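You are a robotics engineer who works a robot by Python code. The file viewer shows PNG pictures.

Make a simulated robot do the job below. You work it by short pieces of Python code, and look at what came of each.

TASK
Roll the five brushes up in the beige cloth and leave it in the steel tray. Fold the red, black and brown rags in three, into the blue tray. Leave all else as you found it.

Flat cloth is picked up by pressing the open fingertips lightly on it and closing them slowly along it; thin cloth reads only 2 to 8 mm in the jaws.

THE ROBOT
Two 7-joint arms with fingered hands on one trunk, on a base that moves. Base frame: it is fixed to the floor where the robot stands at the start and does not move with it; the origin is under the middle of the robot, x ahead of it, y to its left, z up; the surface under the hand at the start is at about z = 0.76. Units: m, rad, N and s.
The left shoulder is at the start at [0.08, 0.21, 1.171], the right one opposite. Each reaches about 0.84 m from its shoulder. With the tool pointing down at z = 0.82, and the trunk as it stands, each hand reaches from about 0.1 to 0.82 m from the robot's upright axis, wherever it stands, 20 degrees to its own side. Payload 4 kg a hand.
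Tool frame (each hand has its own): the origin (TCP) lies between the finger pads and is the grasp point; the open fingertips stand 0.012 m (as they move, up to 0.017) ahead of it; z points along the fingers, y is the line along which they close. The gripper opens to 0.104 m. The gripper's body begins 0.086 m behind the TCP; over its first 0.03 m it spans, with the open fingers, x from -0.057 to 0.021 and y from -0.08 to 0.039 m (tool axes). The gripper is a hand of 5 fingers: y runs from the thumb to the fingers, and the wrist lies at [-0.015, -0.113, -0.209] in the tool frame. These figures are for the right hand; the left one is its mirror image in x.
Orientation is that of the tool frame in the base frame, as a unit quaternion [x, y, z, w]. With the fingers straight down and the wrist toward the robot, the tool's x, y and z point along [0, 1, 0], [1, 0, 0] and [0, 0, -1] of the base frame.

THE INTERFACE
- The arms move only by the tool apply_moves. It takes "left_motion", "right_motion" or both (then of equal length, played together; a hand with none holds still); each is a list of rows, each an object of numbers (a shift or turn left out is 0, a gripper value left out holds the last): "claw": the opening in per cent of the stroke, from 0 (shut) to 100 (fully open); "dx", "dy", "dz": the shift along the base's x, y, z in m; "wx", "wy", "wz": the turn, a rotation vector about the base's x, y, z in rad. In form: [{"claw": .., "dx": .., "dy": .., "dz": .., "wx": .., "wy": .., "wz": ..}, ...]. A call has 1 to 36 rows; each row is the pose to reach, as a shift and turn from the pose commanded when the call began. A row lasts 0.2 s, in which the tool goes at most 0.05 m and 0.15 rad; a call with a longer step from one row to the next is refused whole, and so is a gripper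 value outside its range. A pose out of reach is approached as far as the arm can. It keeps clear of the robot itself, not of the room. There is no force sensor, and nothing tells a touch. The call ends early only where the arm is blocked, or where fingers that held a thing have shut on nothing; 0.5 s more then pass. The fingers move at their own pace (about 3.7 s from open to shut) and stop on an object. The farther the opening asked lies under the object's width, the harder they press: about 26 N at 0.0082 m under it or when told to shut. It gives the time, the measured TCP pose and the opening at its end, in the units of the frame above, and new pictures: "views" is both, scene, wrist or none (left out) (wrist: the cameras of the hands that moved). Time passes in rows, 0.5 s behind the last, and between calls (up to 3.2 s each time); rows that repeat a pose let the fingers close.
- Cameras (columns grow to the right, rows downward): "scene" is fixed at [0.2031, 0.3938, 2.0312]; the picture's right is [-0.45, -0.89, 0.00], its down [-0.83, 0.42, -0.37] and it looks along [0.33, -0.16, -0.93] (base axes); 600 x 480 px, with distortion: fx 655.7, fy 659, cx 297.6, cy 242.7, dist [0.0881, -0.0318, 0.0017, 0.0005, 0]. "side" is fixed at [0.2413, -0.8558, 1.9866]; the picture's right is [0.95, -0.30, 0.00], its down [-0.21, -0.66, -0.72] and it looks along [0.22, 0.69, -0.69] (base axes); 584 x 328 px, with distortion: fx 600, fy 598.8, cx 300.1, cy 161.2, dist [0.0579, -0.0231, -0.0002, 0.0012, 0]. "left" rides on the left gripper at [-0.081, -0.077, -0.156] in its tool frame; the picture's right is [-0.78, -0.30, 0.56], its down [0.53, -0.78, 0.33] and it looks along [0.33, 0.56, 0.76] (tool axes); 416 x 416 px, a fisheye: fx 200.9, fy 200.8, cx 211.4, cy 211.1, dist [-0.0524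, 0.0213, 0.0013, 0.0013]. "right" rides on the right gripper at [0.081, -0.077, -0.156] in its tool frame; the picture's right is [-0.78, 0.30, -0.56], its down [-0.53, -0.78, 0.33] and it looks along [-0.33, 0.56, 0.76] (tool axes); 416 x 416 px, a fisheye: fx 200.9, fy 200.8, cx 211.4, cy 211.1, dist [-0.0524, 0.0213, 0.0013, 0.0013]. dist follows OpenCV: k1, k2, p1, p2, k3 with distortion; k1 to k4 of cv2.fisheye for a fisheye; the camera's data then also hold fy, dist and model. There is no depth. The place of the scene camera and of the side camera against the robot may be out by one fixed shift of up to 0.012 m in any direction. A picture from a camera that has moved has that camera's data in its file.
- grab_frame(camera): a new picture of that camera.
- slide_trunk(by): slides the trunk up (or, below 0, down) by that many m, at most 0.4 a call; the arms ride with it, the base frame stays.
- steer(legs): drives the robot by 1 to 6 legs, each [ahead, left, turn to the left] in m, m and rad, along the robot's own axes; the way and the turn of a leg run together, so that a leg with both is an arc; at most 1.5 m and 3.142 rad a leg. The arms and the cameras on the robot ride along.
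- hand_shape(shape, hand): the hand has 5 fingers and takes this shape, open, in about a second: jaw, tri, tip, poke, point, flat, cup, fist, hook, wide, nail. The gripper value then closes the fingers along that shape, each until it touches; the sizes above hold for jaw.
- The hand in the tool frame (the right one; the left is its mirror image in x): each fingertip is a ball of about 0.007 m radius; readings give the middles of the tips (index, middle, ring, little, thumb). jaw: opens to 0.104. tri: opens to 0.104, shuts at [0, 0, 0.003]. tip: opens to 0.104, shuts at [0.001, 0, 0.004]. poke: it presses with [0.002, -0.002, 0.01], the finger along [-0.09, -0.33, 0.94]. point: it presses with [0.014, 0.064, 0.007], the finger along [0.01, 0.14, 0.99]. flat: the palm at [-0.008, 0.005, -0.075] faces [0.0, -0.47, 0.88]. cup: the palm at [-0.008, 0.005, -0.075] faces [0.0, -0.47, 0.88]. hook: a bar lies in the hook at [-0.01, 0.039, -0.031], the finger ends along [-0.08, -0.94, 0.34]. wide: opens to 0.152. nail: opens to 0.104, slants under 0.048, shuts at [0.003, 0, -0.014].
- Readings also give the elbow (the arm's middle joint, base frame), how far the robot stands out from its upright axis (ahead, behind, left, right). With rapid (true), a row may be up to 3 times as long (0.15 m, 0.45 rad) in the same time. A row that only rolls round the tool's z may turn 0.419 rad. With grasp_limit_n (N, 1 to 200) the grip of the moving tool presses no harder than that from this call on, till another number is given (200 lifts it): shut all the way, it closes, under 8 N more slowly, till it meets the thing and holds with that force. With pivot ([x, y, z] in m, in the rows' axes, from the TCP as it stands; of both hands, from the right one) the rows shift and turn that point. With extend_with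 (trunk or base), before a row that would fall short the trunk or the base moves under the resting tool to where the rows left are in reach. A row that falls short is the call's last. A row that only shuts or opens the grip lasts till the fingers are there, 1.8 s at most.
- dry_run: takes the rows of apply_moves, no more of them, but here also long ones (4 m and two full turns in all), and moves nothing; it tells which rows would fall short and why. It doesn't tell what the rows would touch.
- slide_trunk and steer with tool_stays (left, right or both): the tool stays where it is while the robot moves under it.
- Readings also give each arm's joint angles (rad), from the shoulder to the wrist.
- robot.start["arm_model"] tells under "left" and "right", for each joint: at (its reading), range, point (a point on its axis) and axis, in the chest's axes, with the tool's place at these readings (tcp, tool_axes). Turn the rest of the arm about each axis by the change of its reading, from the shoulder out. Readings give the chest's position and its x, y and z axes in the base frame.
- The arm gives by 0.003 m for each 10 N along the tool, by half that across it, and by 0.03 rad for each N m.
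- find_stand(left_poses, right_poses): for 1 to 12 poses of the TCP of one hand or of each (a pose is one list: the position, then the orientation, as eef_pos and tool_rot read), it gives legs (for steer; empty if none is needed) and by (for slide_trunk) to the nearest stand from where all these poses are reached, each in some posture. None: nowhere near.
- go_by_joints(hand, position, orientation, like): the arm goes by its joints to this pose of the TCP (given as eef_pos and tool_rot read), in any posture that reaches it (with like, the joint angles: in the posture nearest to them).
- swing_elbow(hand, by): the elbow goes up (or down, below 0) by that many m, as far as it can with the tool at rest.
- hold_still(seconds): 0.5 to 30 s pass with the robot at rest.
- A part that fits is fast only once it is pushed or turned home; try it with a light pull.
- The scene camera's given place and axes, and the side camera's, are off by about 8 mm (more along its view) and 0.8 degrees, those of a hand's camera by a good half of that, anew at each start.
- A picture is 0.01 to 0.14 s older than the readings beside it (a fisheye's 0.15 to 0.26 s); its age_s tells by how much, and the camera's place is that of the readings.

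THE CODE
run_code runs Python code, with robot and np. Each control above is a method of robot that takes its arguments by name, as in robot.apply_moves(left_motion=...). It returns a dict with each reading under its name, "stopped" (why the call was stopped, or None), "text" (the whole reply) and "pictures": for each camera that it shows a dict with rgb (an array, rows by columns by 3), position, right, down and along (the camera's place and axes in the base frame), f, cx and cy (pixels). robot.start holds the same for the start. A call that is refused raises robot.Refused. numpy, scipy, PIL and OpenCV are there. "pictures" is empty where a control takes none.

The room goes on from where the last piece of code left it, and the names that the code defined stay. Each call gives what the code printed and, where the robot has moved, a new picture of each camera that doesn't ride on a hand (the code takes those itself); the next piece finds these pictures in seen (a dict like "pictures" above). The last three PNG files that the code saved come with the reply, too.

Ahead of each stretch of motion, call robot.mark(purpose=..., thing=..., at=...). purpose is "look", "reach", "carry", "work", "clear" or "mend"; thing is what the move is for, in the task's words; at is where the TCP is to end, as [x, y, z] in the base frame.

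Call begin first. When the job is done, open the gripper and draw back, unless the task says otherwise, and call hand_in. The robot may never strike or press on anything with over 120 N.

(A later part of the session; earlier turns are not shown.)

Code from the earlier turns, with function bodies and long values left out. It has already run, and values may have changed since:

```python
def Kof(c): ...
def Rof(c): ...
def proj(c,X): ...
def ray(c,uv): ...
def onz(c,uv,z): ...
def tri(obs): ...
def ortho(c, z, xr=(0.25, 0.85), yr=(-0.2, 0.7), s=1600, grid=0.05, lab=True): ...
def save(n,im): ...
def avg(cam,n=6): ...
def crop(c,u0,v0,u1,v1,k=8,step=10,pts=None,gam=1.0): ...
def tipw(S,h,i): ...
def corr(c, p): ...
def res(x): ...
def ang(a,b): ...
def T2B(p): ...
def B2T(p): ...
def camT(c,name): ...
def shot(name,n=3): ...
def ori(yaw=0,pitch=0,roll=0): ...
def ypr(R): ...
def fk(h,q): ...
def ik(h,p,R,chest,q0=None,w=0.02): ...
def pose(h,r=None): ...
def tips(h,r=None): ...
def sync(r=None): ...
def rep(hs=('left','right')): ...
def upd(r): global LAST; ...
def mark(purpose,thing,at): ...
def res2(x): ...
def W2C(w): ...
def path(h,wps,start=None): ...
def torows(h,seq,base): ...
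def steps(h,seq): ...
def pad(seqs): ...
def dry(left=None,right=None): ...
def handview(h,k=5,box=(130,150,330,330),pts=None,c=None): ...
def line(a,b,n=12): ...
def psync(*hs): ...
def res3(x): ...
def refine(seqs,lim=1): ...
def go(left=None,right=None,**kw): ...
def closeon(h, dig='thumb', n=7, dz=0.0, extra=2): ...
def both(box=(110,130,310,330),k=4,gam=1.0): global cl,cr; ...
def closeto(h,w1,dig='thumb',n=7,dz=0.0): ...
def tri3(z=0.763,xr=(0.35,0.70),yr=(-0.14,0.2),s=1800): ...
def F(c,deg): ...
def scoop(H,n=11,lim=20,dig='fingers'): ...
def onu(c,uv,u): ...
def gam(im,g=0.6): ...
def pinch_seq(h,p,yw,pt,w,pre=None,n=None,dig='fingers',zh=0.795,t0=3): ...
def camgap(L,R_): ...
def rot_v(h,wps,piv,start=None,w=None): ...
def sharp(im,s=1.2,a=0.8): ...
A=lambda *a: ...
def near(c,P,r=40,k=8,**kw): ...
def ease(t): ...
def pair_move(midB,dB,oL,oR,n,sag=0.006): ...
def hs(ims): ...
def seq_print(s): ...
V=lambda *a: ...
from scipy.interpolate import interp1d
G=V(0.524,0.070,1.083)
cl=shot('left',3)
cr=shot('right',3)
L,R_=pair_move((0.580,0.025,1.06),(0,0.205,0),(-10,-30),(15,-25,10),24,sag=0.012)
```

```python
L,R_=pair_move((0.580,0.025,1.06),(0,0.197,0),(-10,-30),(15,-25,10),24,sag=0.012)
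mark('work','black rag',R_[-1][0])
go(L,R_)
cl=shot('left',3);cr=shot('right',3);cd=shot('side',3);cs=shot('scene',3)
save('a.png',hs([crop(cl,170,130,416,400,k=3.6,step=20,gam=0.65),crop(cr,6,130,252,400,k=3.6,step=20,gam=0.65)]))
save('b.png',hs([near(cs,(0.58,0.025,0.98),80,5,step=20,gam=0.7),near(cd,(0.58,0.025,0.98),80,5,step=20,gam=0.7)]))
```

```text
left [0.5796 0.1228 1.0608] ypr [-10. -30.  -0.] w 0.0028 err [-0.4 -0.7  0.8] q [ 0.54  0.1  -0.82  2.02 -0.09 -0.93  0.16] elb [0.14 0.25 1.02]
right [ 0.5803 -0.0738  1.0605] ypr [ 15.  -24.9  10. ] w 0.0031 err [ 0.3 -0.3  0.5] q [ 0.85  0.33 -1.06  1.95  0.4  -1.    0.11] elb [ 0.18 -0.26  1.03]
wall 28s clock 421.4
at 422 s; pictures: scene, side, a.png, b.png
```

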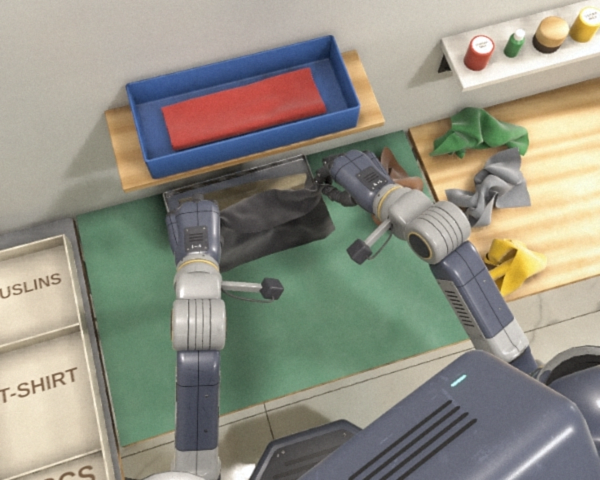

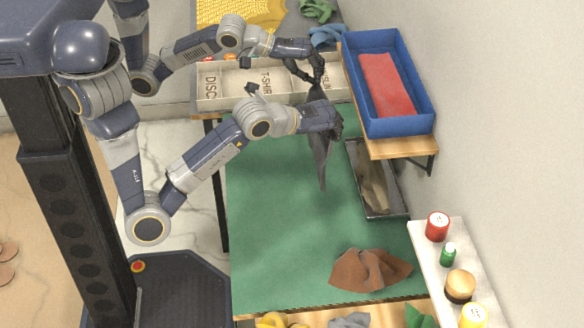

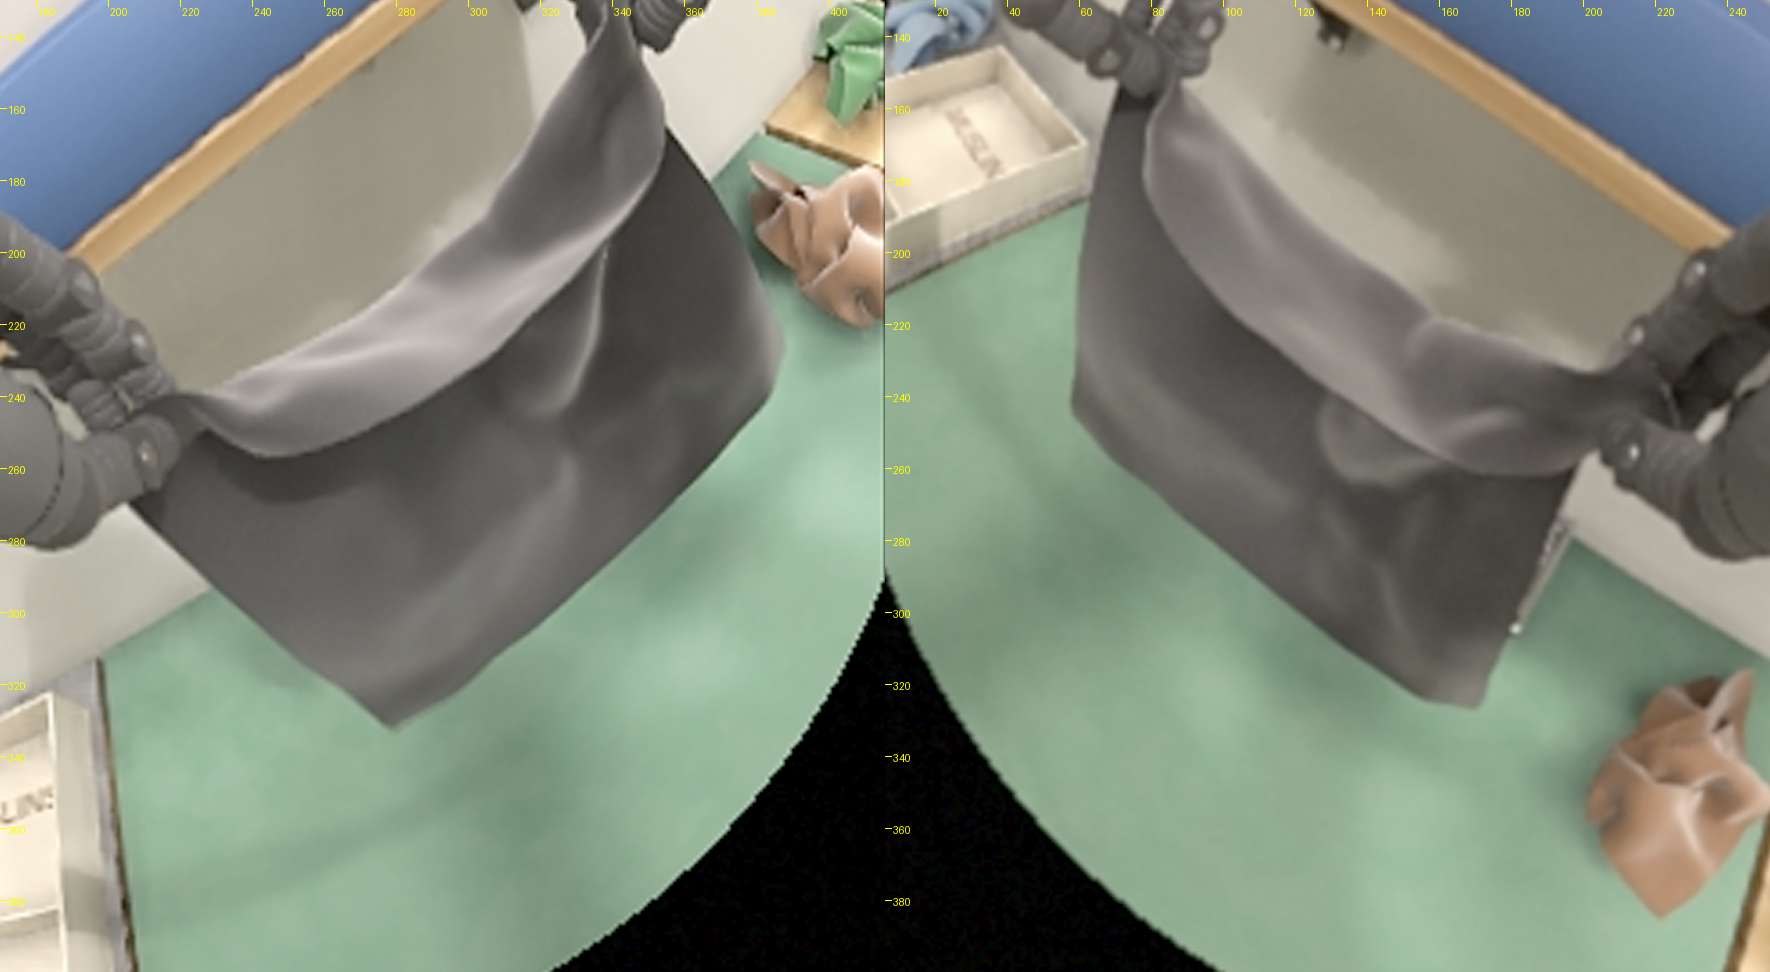

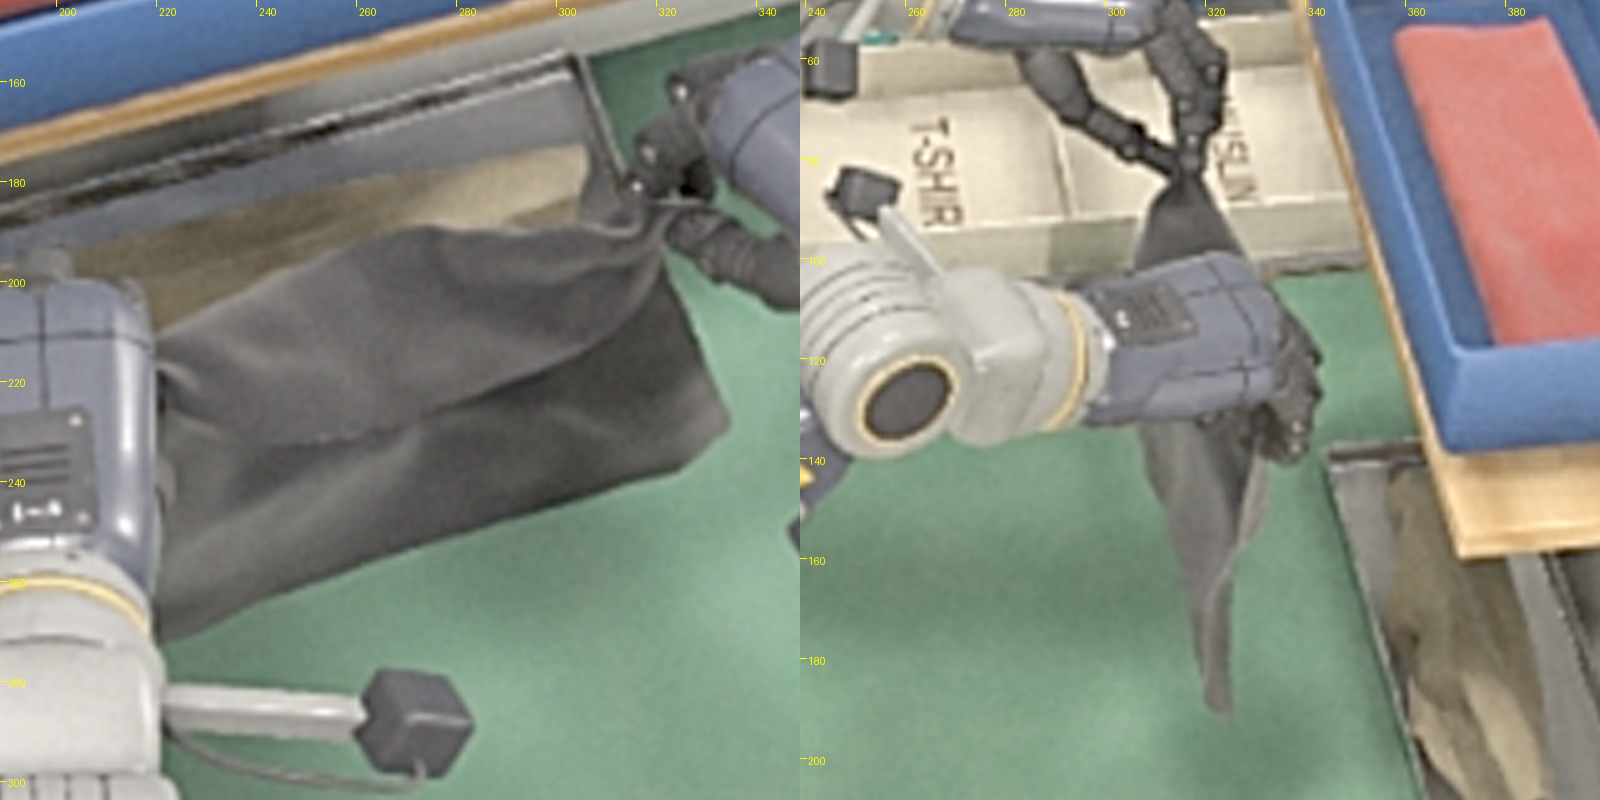

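```python
print('LL',tri([(cl,A(279,332.5)),(cr,A(58,243))]))
print('LR',tri([(cl,A(387.5,228)),(cr,A(170.5,326)),(cs,A(335,229)),(cd,A(324,192))]))
print('LR2',tri([(cl,A(384,240)),(cr,A(155,324)),(cs,A(325,237.5))]))
def curve(ca,ea,cb,eb,n=150):
    el=interp1d(np.arange(len(eb)),np.array(eb,float),axis=0)(np.linspace(0,len(eb)-1,n));out=[]
    for e in ea:
        best=min(((max(tri([(ca,A(*e)),(cb,A(*q))])[1]),i) for i,q in enumerate(el)))
        X,er=tri([(ca,A(*e)),(cb,A(*el[best[1]]))]);print(e,np.round(el[best[1]],1),np.round(X,4),er);out.append(X)
    return np.array(out)
X=curve(cs,[(222,226),(235,232),(255,232),(275,226),(295,218),(310,210),(319,198)],cr,[(80,162),(78,178),(86,198),(103,218),(127,236),(150,252),(165,259),(185,261),(198,258),(205,248)])
print(np.linalg.norm(np.diff(np.r_[pose('left')[0][None],X,pose('right')[0][None]],axis=0),axis=1).sum())
```

```text
LL (array([0.5625, 0.1462, 0.8587]), [0.0017, 0.0017])
LR (array([ 0.5769, -0.101 ,  0.8777]), [0.003, 0.002, 0.002, 0.0009])
LR2 (array([ 0.5684, -0.0801,  0.8705]), [0.001, 0.0008, 0.0006])
(222, 226) [ 79.4 166.8] [0.5698 0.1049 1.0449] [0.0001, 0.0001]
(235, 232) [ 78.2 178.5] [0.5546 0.087  1.0444] [0.0008, 0.0008]
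(255, 232) [ 78.7 172.6] [0.5306 0.0583 1.0779] [0.0, 0.0]
(275, 226) [110.7 223.8] [0.5494 0.0211 1.0353] [0.0002, 0.0002]
(295, 218) [140.6 245.4] [ 0.5547 -0.0149  1.0333] [0.0002, 0.0002]
(310, 210) [168.2 259.3] [ 0.5615 -0.0433  1.034 ] [0.0002, 0.0002]
(319, 198) [192.9 259.2] [ 0.5751 -0.0628  1.0408] [0.0002, 0.0002]
0.2726618684576745
at 422 s; pictures: none, as the robot has not moved
```

```python
L=path('left',[(5,(0.622,0.129,0.985),(-10,-26),None),(7,(0.617,0.130,0.952),None,None),(11,(0.555,0.130,0.888),(-10,-17),None),(16,(0.470,0.130,0.815),(-10,-7),None),(21,(0.408,0.130,0.779),(-10,-2),None)])
R_=path('right',[(5,(0.618,-0.079,0.972),(15,-22,8),None),(7,(0.613,-0.080,0.938),None,None),(11,(0.555,-0.080,0.878),(15,-15,6),None),(16,(0.478,-0.080,0.812),(15,-7,3),None),(21,(0.420,-0.080,0.779),(15,-2,0),None)])
print(camgap(L,R_));dry(L,R_)
```

```text
0.08787726788886083
{'left': array([0.025, 0.052]), 'right': array([0.025, 0.042])} 21
every row is in reach
left fingertips at the last pose, as now bent (base frame): [[0.483, 0.341, 0.776], [0.489, 0.358, 0.776], [0.489, 0.375, 0.78], [0.496, 0.39, 0.792], [0.471, 0.352, 0.778]]
right fingertips at the last pose, as now bent (base frame): [[0.461, 0.149, 0.776], [0.461, 0.132, 0.777], [0.459, 0.115, 0.779], [0.462, 0.101, 0.792], [0.45, 0.143, 0.779]]
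at 422 s; pictures: scene, side
```

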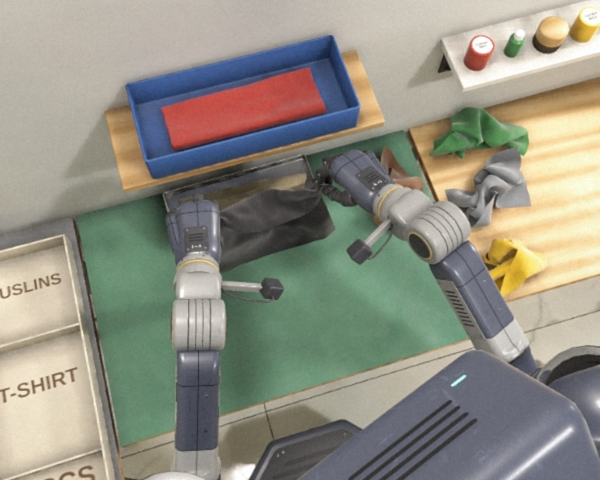

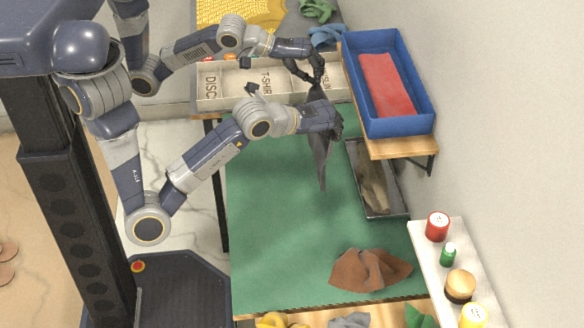

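```python
mark('work','black rag',L[-1][0])
go(L,R_)
cl=shot('left',3);cr=shot('right',3);cd=shot('side',3);cs=shot('scene',3)
save('a.png',hs([crop(cl,170,60,416,330,k=3.6,step=20,gam=0.65),crop(cr,6,60,252,330,k=3.6,step=20,gam=0.65)]))
save('b.png',hs([ortho(c,0.763,(0.35,0.68),(-0.14,0.2),1900,0.02) for c in (cs,cl,cr)]))
```

```text
left [0.4077 0.1295 0.7802] ypr [-10.2  -1.8   0.2] w 0.0025 err [-0.3 -0.5  1.2] q [ 0.54 -0.47 -0.52  1.66 -0.06 -0.59 -0.28] elb [-0.    0.16  1.06]
right [ 0.4208 -0.0793  0.7798] ypr [14.7 -2.   0. ] w 0.0031 err [0.8 0.7 0.8] q [ 0.61 -0.42 -0.58  1.63  0.05 -0.64 -0.44] elb [ 0.01 -0.12  1.05]
wall 23s clock 428.0
at 428 s; pictures: scene, side, a.png, b.png
```

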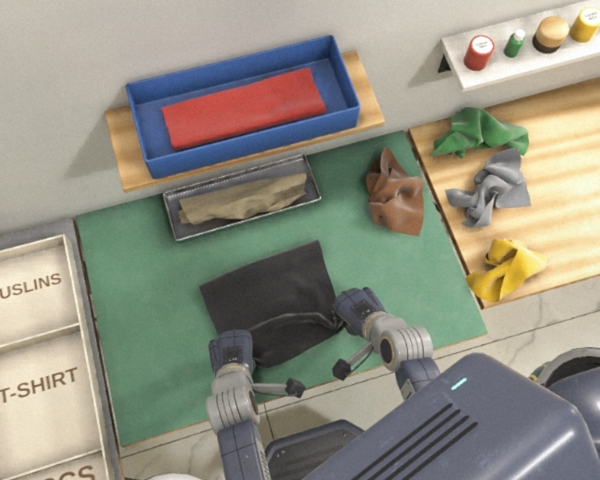

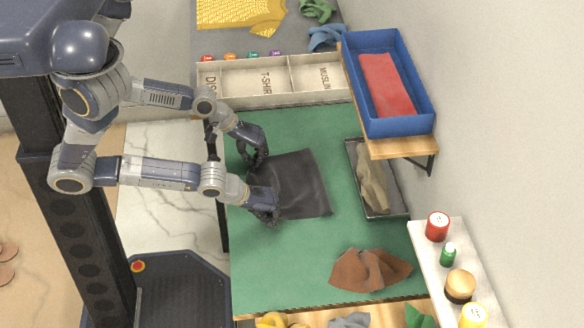

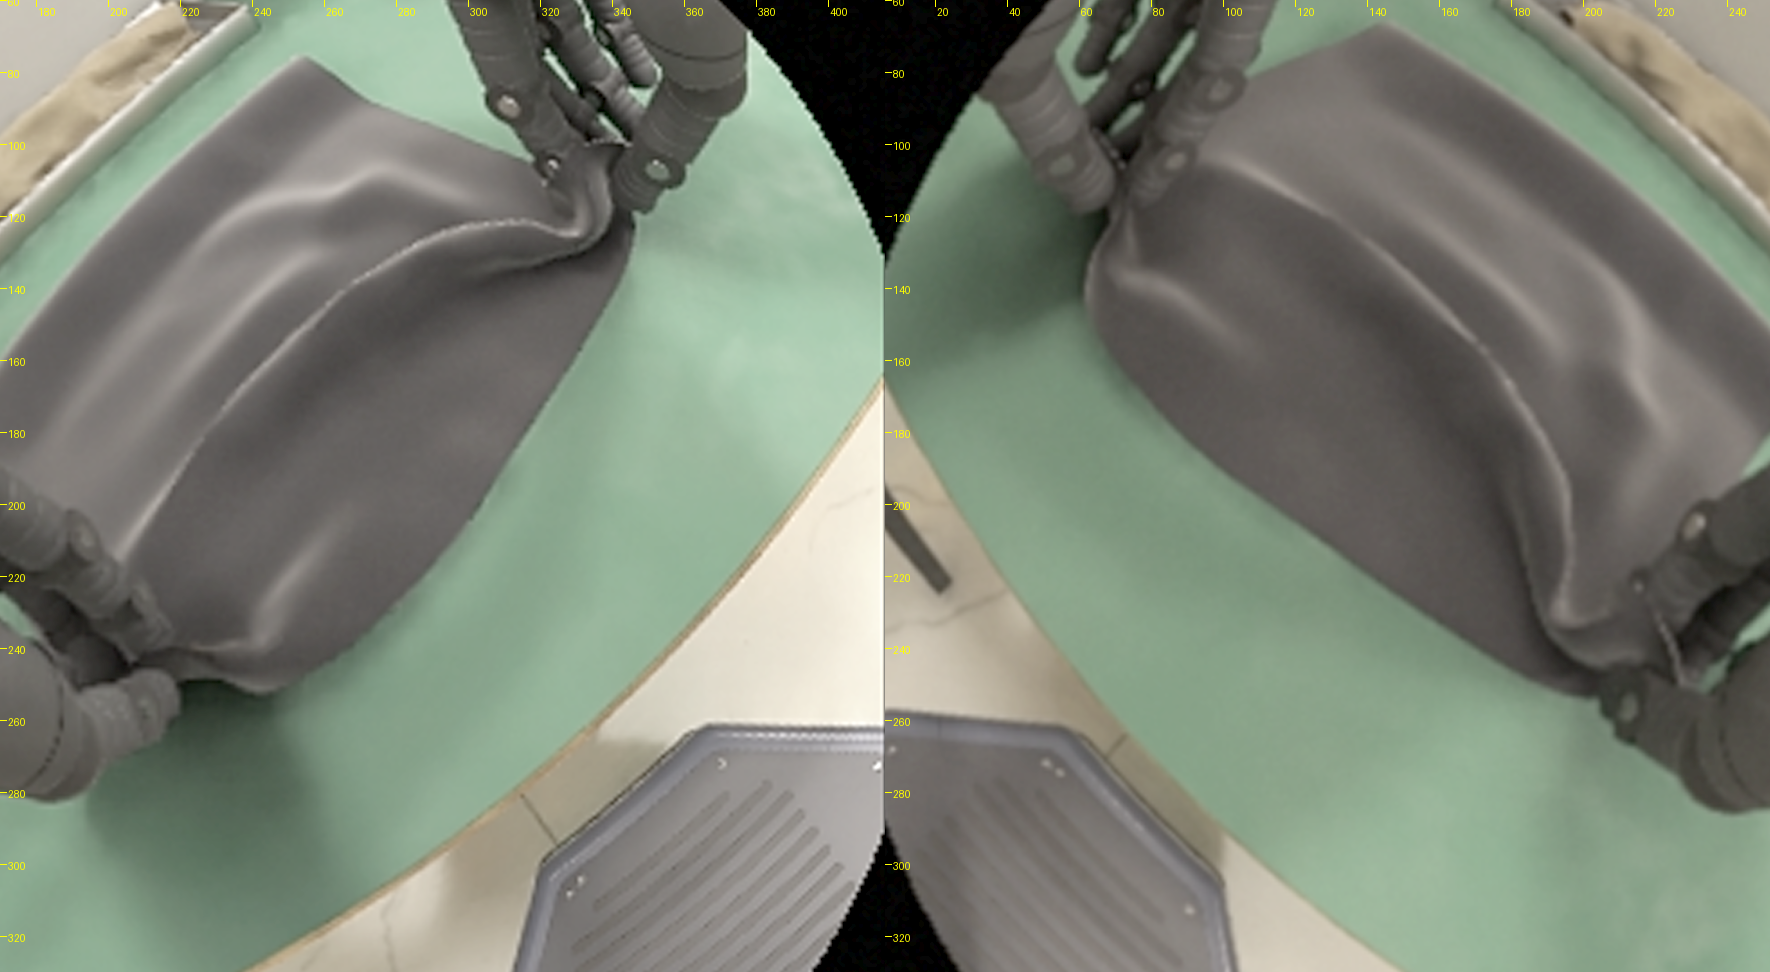

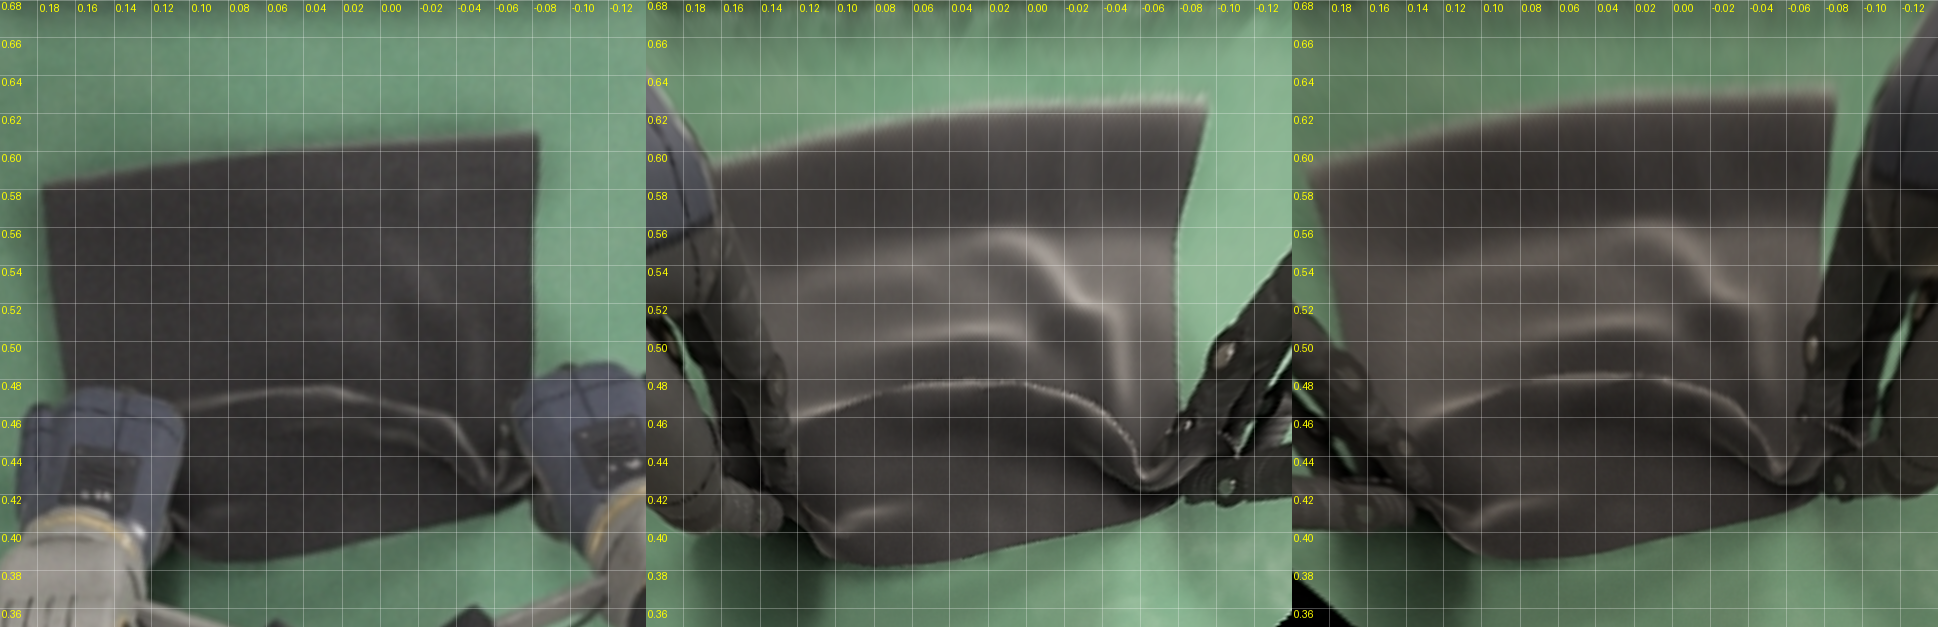

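```python
cd=shot('side',8);cs=shot('scene',5)
save('a.png',hs([near(cd,(0.52,0.03,0.77),50,9,step=10,gam=0.6),near(cs,(0.52,0.03,0.77),80,5.6,step=20,gam=0.5)]))
print('FR',tri([(cl,A(254,75.5)),(cs,A(318.5,241))]))
print('FL',tri([(cr,A(143.5,66)),(cs,A(200.5,286))]))
save('b.png',hs([crop(cl,100,50,300,250,k=4.5,step=20,gam=0.65),crop(cr,120,50,320,250,k=4.5,step=20,gam=0.65)]))
```

```text
FR (array([ 0.6005, -0.0828,  0.7758]), [0.0011, 0.0011])
FL (array([0.5732, 0.1762, 0.7745]), [0.0037, 0.0037])
at 428 s; pictures: a.png, b.png
```

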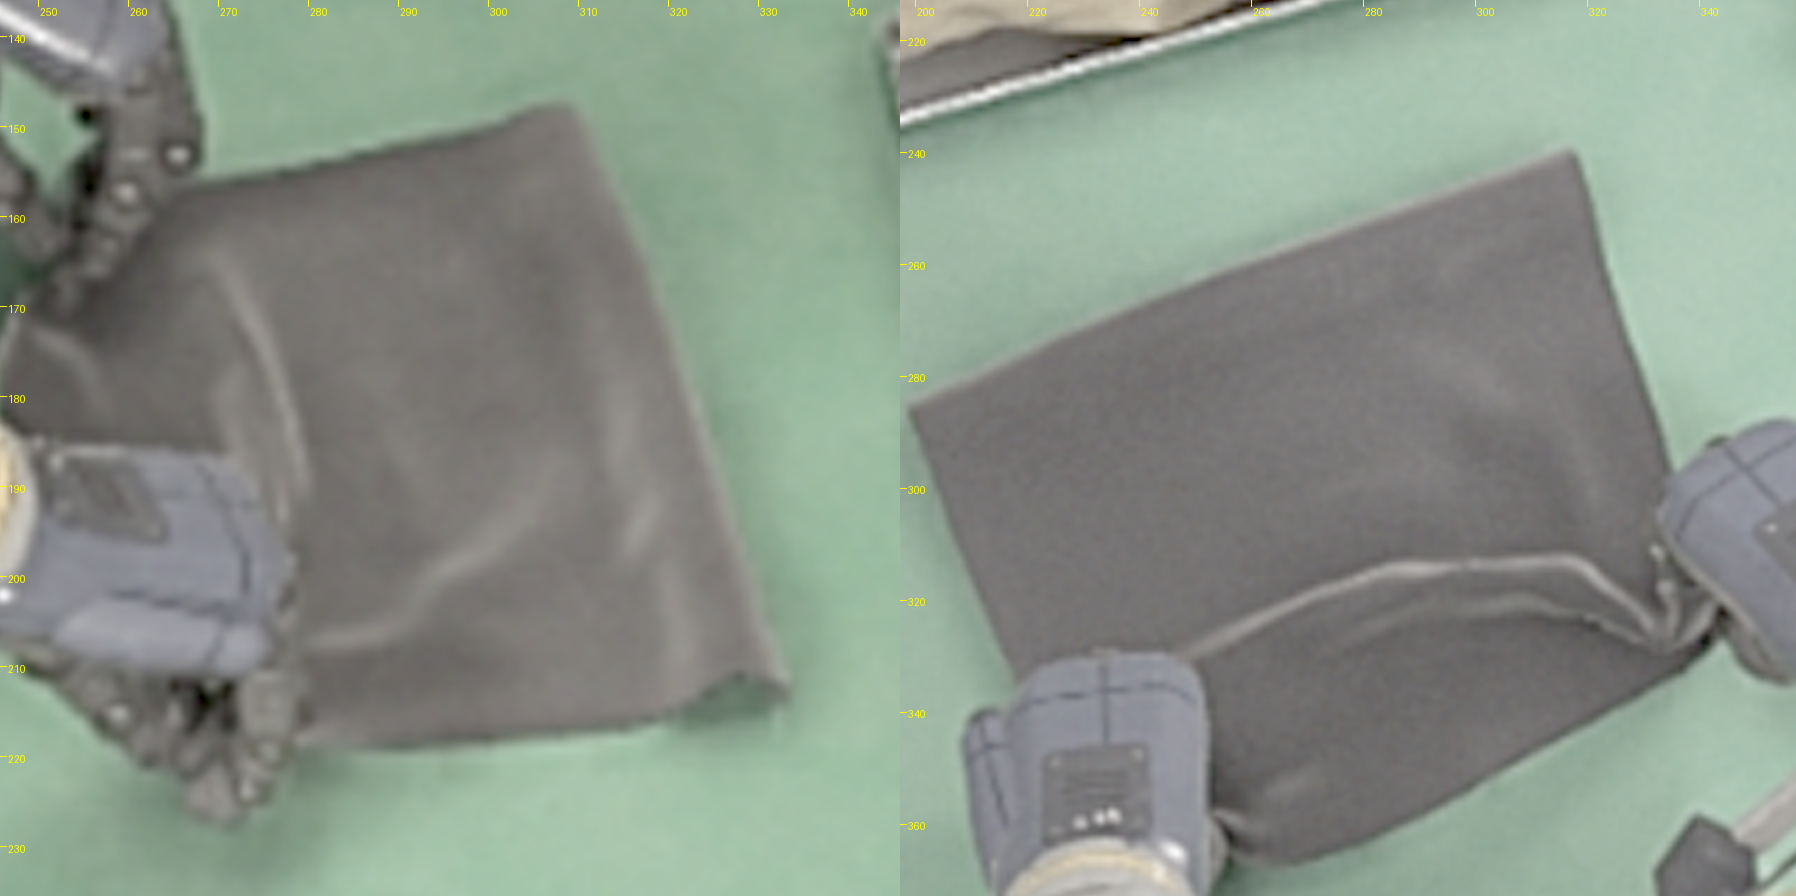

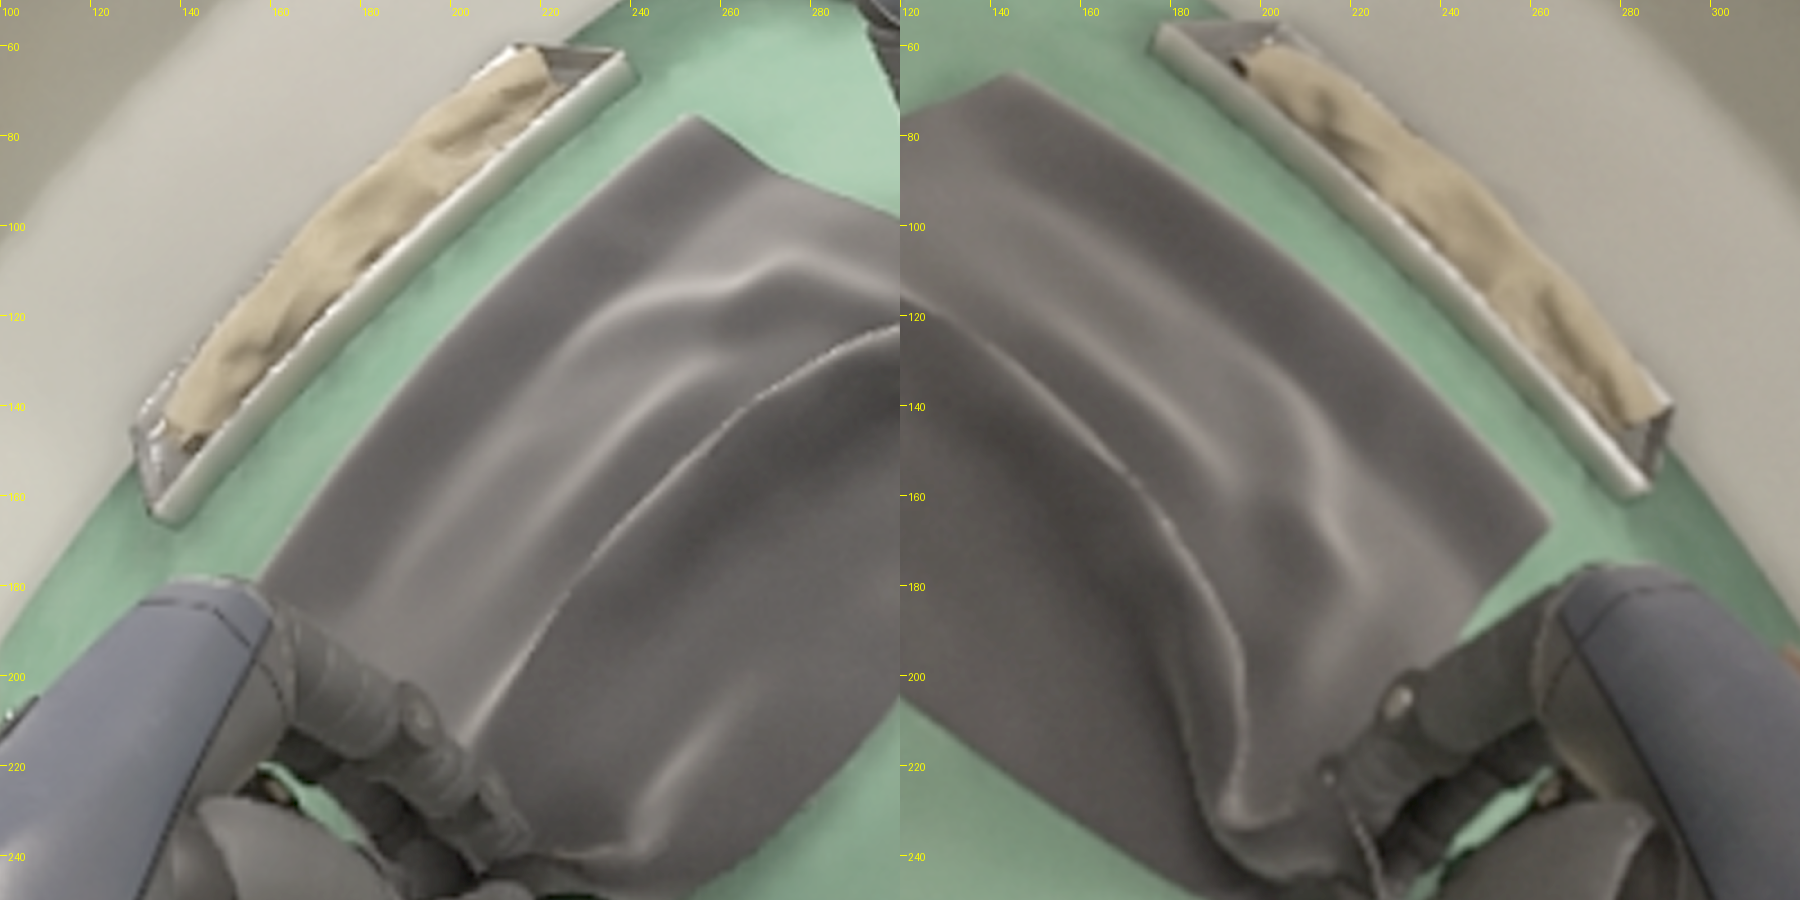

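```python
L=path('left',[(5,(0.388,0.131,0.777),None,None)])
R_=path('right',[(5,(0.384,-0.083,0.777),None,None)])
mark('work','black rag',L[-1][0])
go(L,R_)
cl=shot('left',3);cr=shot('right',3);cd=shot('side',5);cs=shot('scene',3)
save('a.png',hs([crop(cl,170,40,416,310,k=3.6,step=20,gam=0.65),crop(cr,6,40,252,310,k=3.6,step=20,gam=0.65)]))
save('b.png',hs([near(cd,(0.50,0.03,0.77),50,9,step=10,gam=0.6),near(cs,(0.50,0.03,0.77),80,5.6,step=20,gam=0.5)]))
```

```text
left [0.388  0.1304 0.7783] ypr [-10.2  -1.8   0.2] w 0.0025 err [ 0.  -0.6  1.3] q [ 0.5  -0.53 -0.46  1.69 -0.04 -0.56 -0.31] elb [-0.02  0.16  1.07]
right [ 0.3842 -0.0824  0.7783] ypr [14.8 -2.  -0. ] w 0.0031 err [0.2 0.6 1.3] q [ 0.52 -0.53 -0.46  1.69  0.11 -0.58 -0.53] elb [-0.02 -0.11  1.07]
wall 7s clock 430.2
at 430 s; pictures: scene, side, a.png, b.png
```

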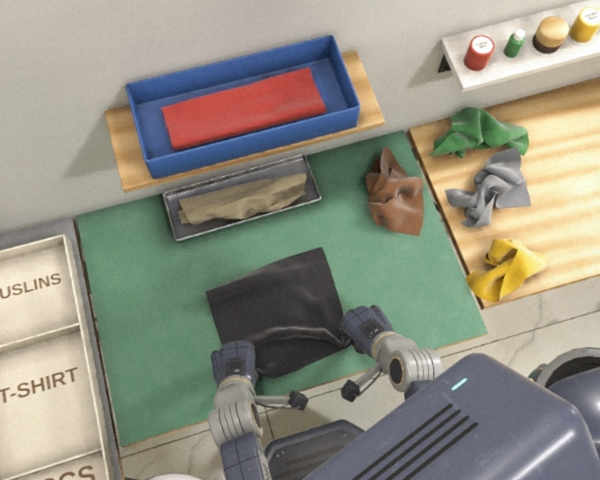

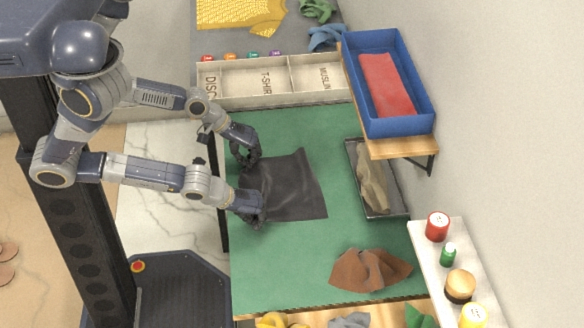

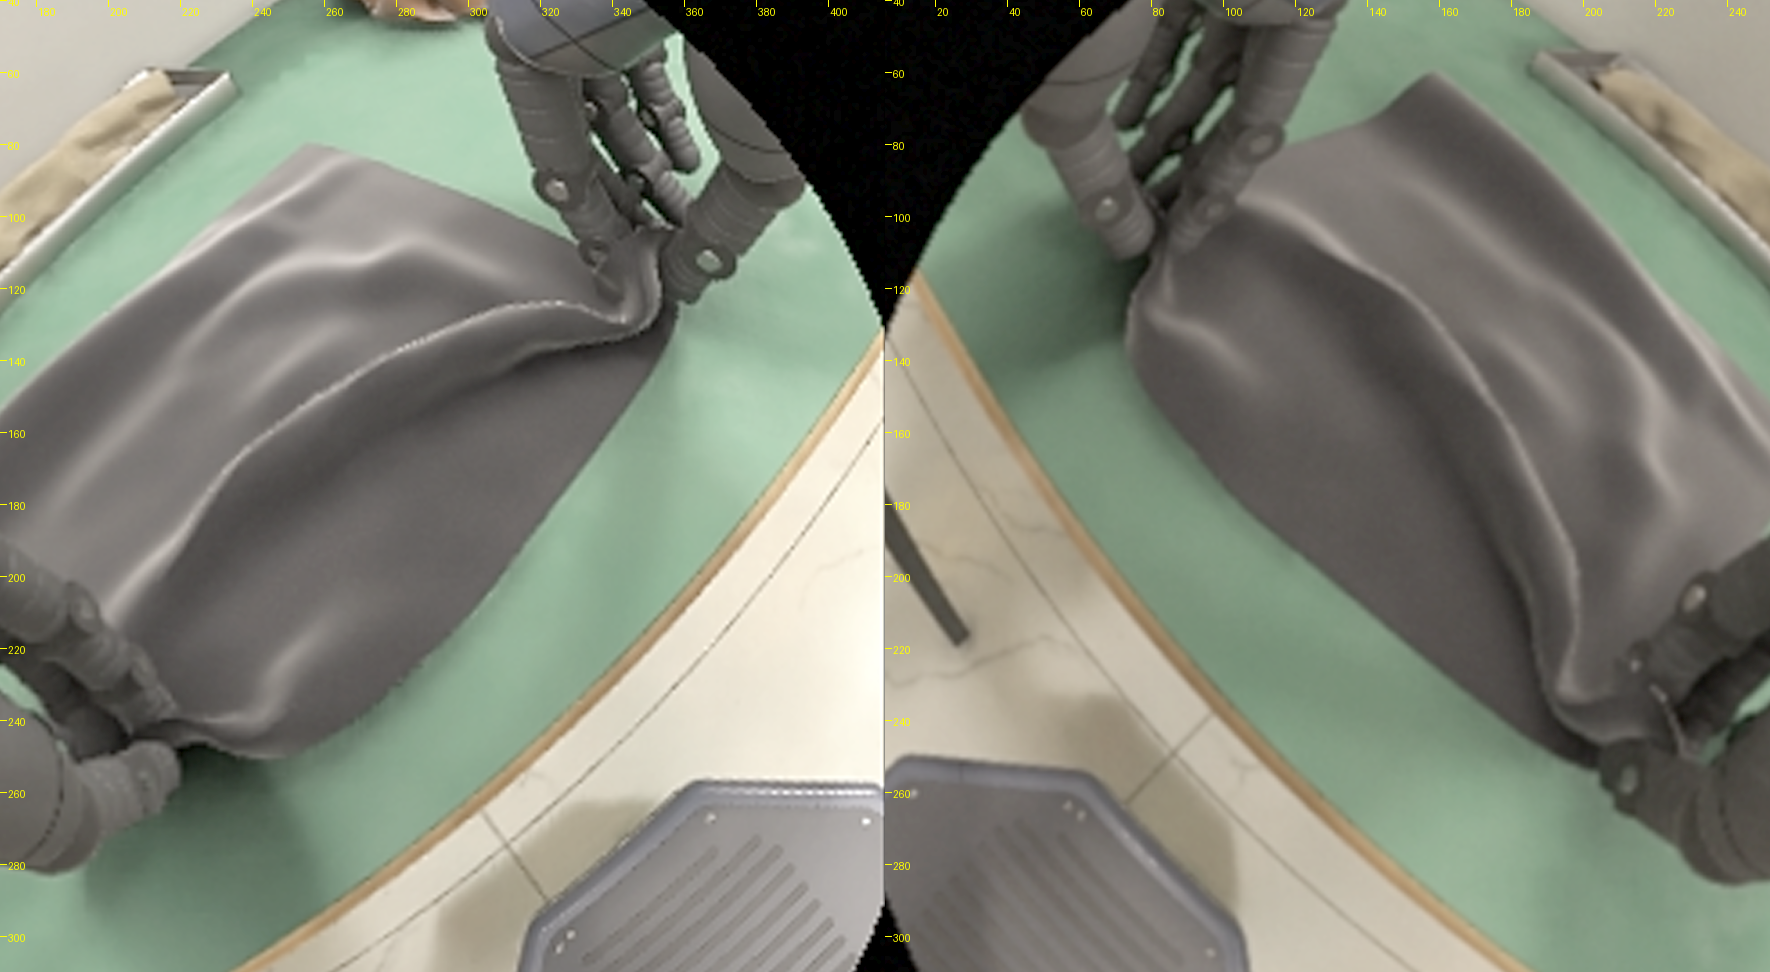

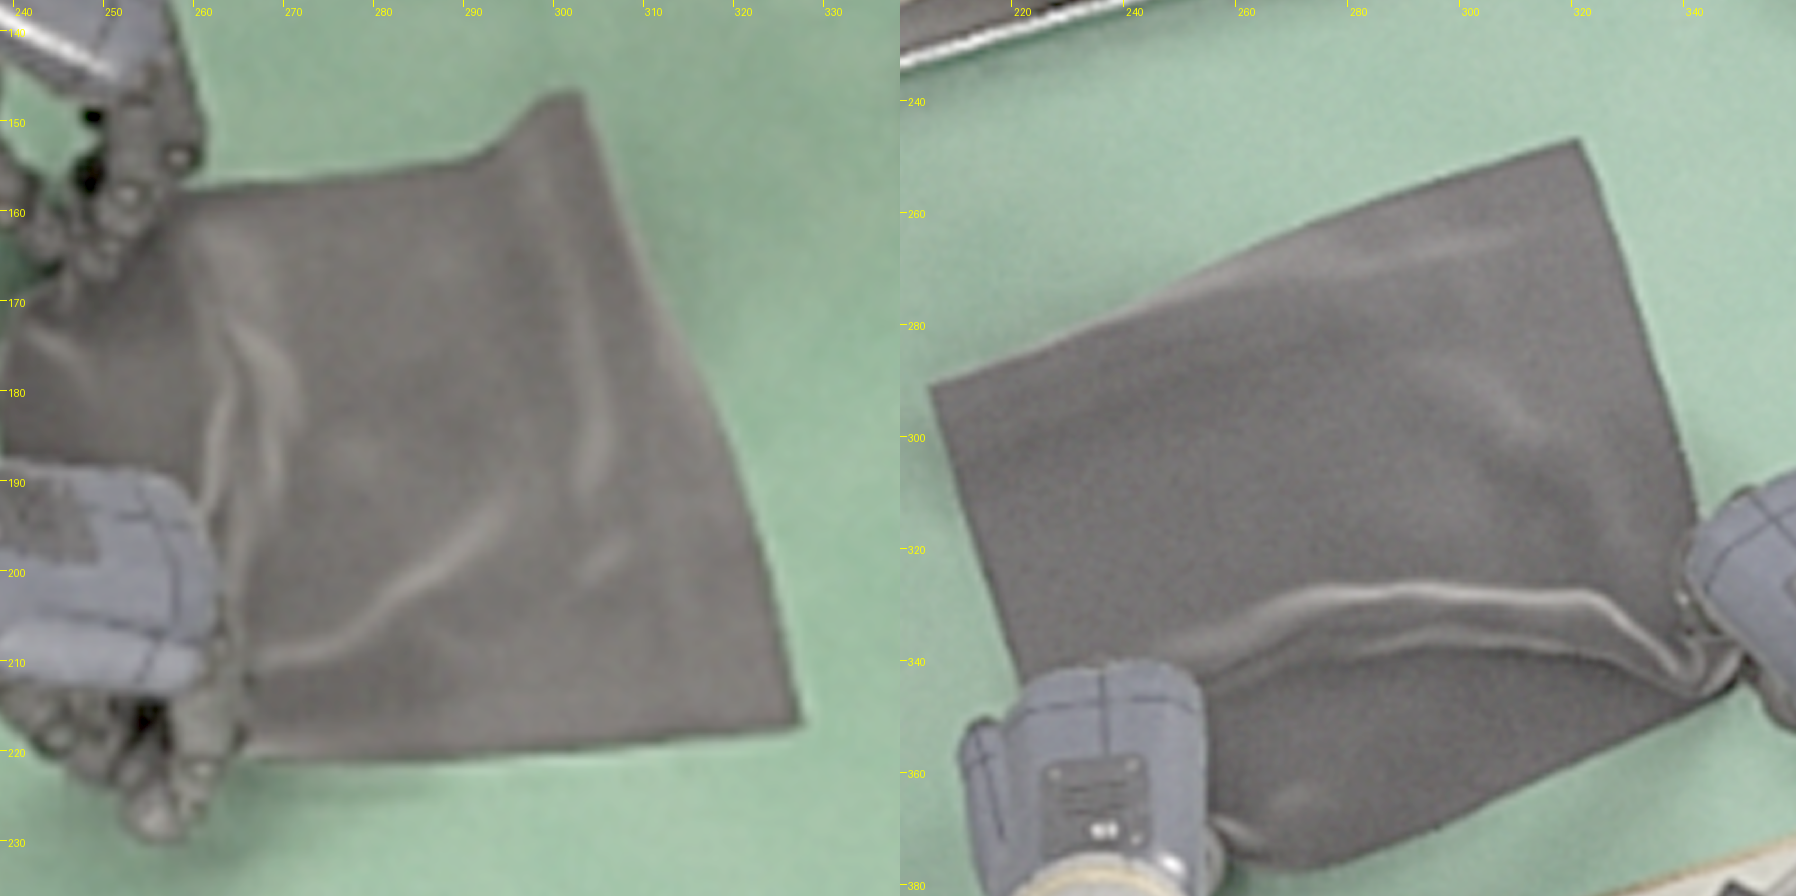

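```python
L=path('left',[(5,(0.360,0.131,0.777),None,None)])
R_=path('right',[(5,(0.372,-0.083,0.777),None,None)])
go(L,R_)
cl=shot('left',3);cr=shot('right',3);cd=shot('side',5);cs=shot('scene',3)
save('a.png',hs([crop(cl,170,40,416,310,k=3.6,step=20,gam=0.65),crop(cr,6,40,252,310,k=3.6,step=20,gam=0.65)]))
save('b.png',hs([near(cd,(0.48,0.03,0.77),50,9,step=10,gam=0.6),near(cs,(0.48,0.03,0.77),80,5.6,step=20,gam=0.5)]))
```

```text
left [0.3592 0.1305 0.7779] ypr [-10.2  -1.8   0.2] w 0.0025 err [-0.8 -0.5  0.9] q [ 0.44 -0.62 -0.4   1.73 -0.02 -0.5  -0.34] elb [-0.04  0.16  1.09]
right [ 0.3725 -0.0826  0.7789] ypr [14.8 -2.  -0. ] w 0.0031 err [0.5 0.4 1.9] q [ 0.49 -0.57 -0.42  1.71  0.12 -0.56 -0.55] elb [-0.03 -0.11  1.08]
wall 6s clock 431.4
at 431 s; pictures: scene, side, a.png, b.png
```

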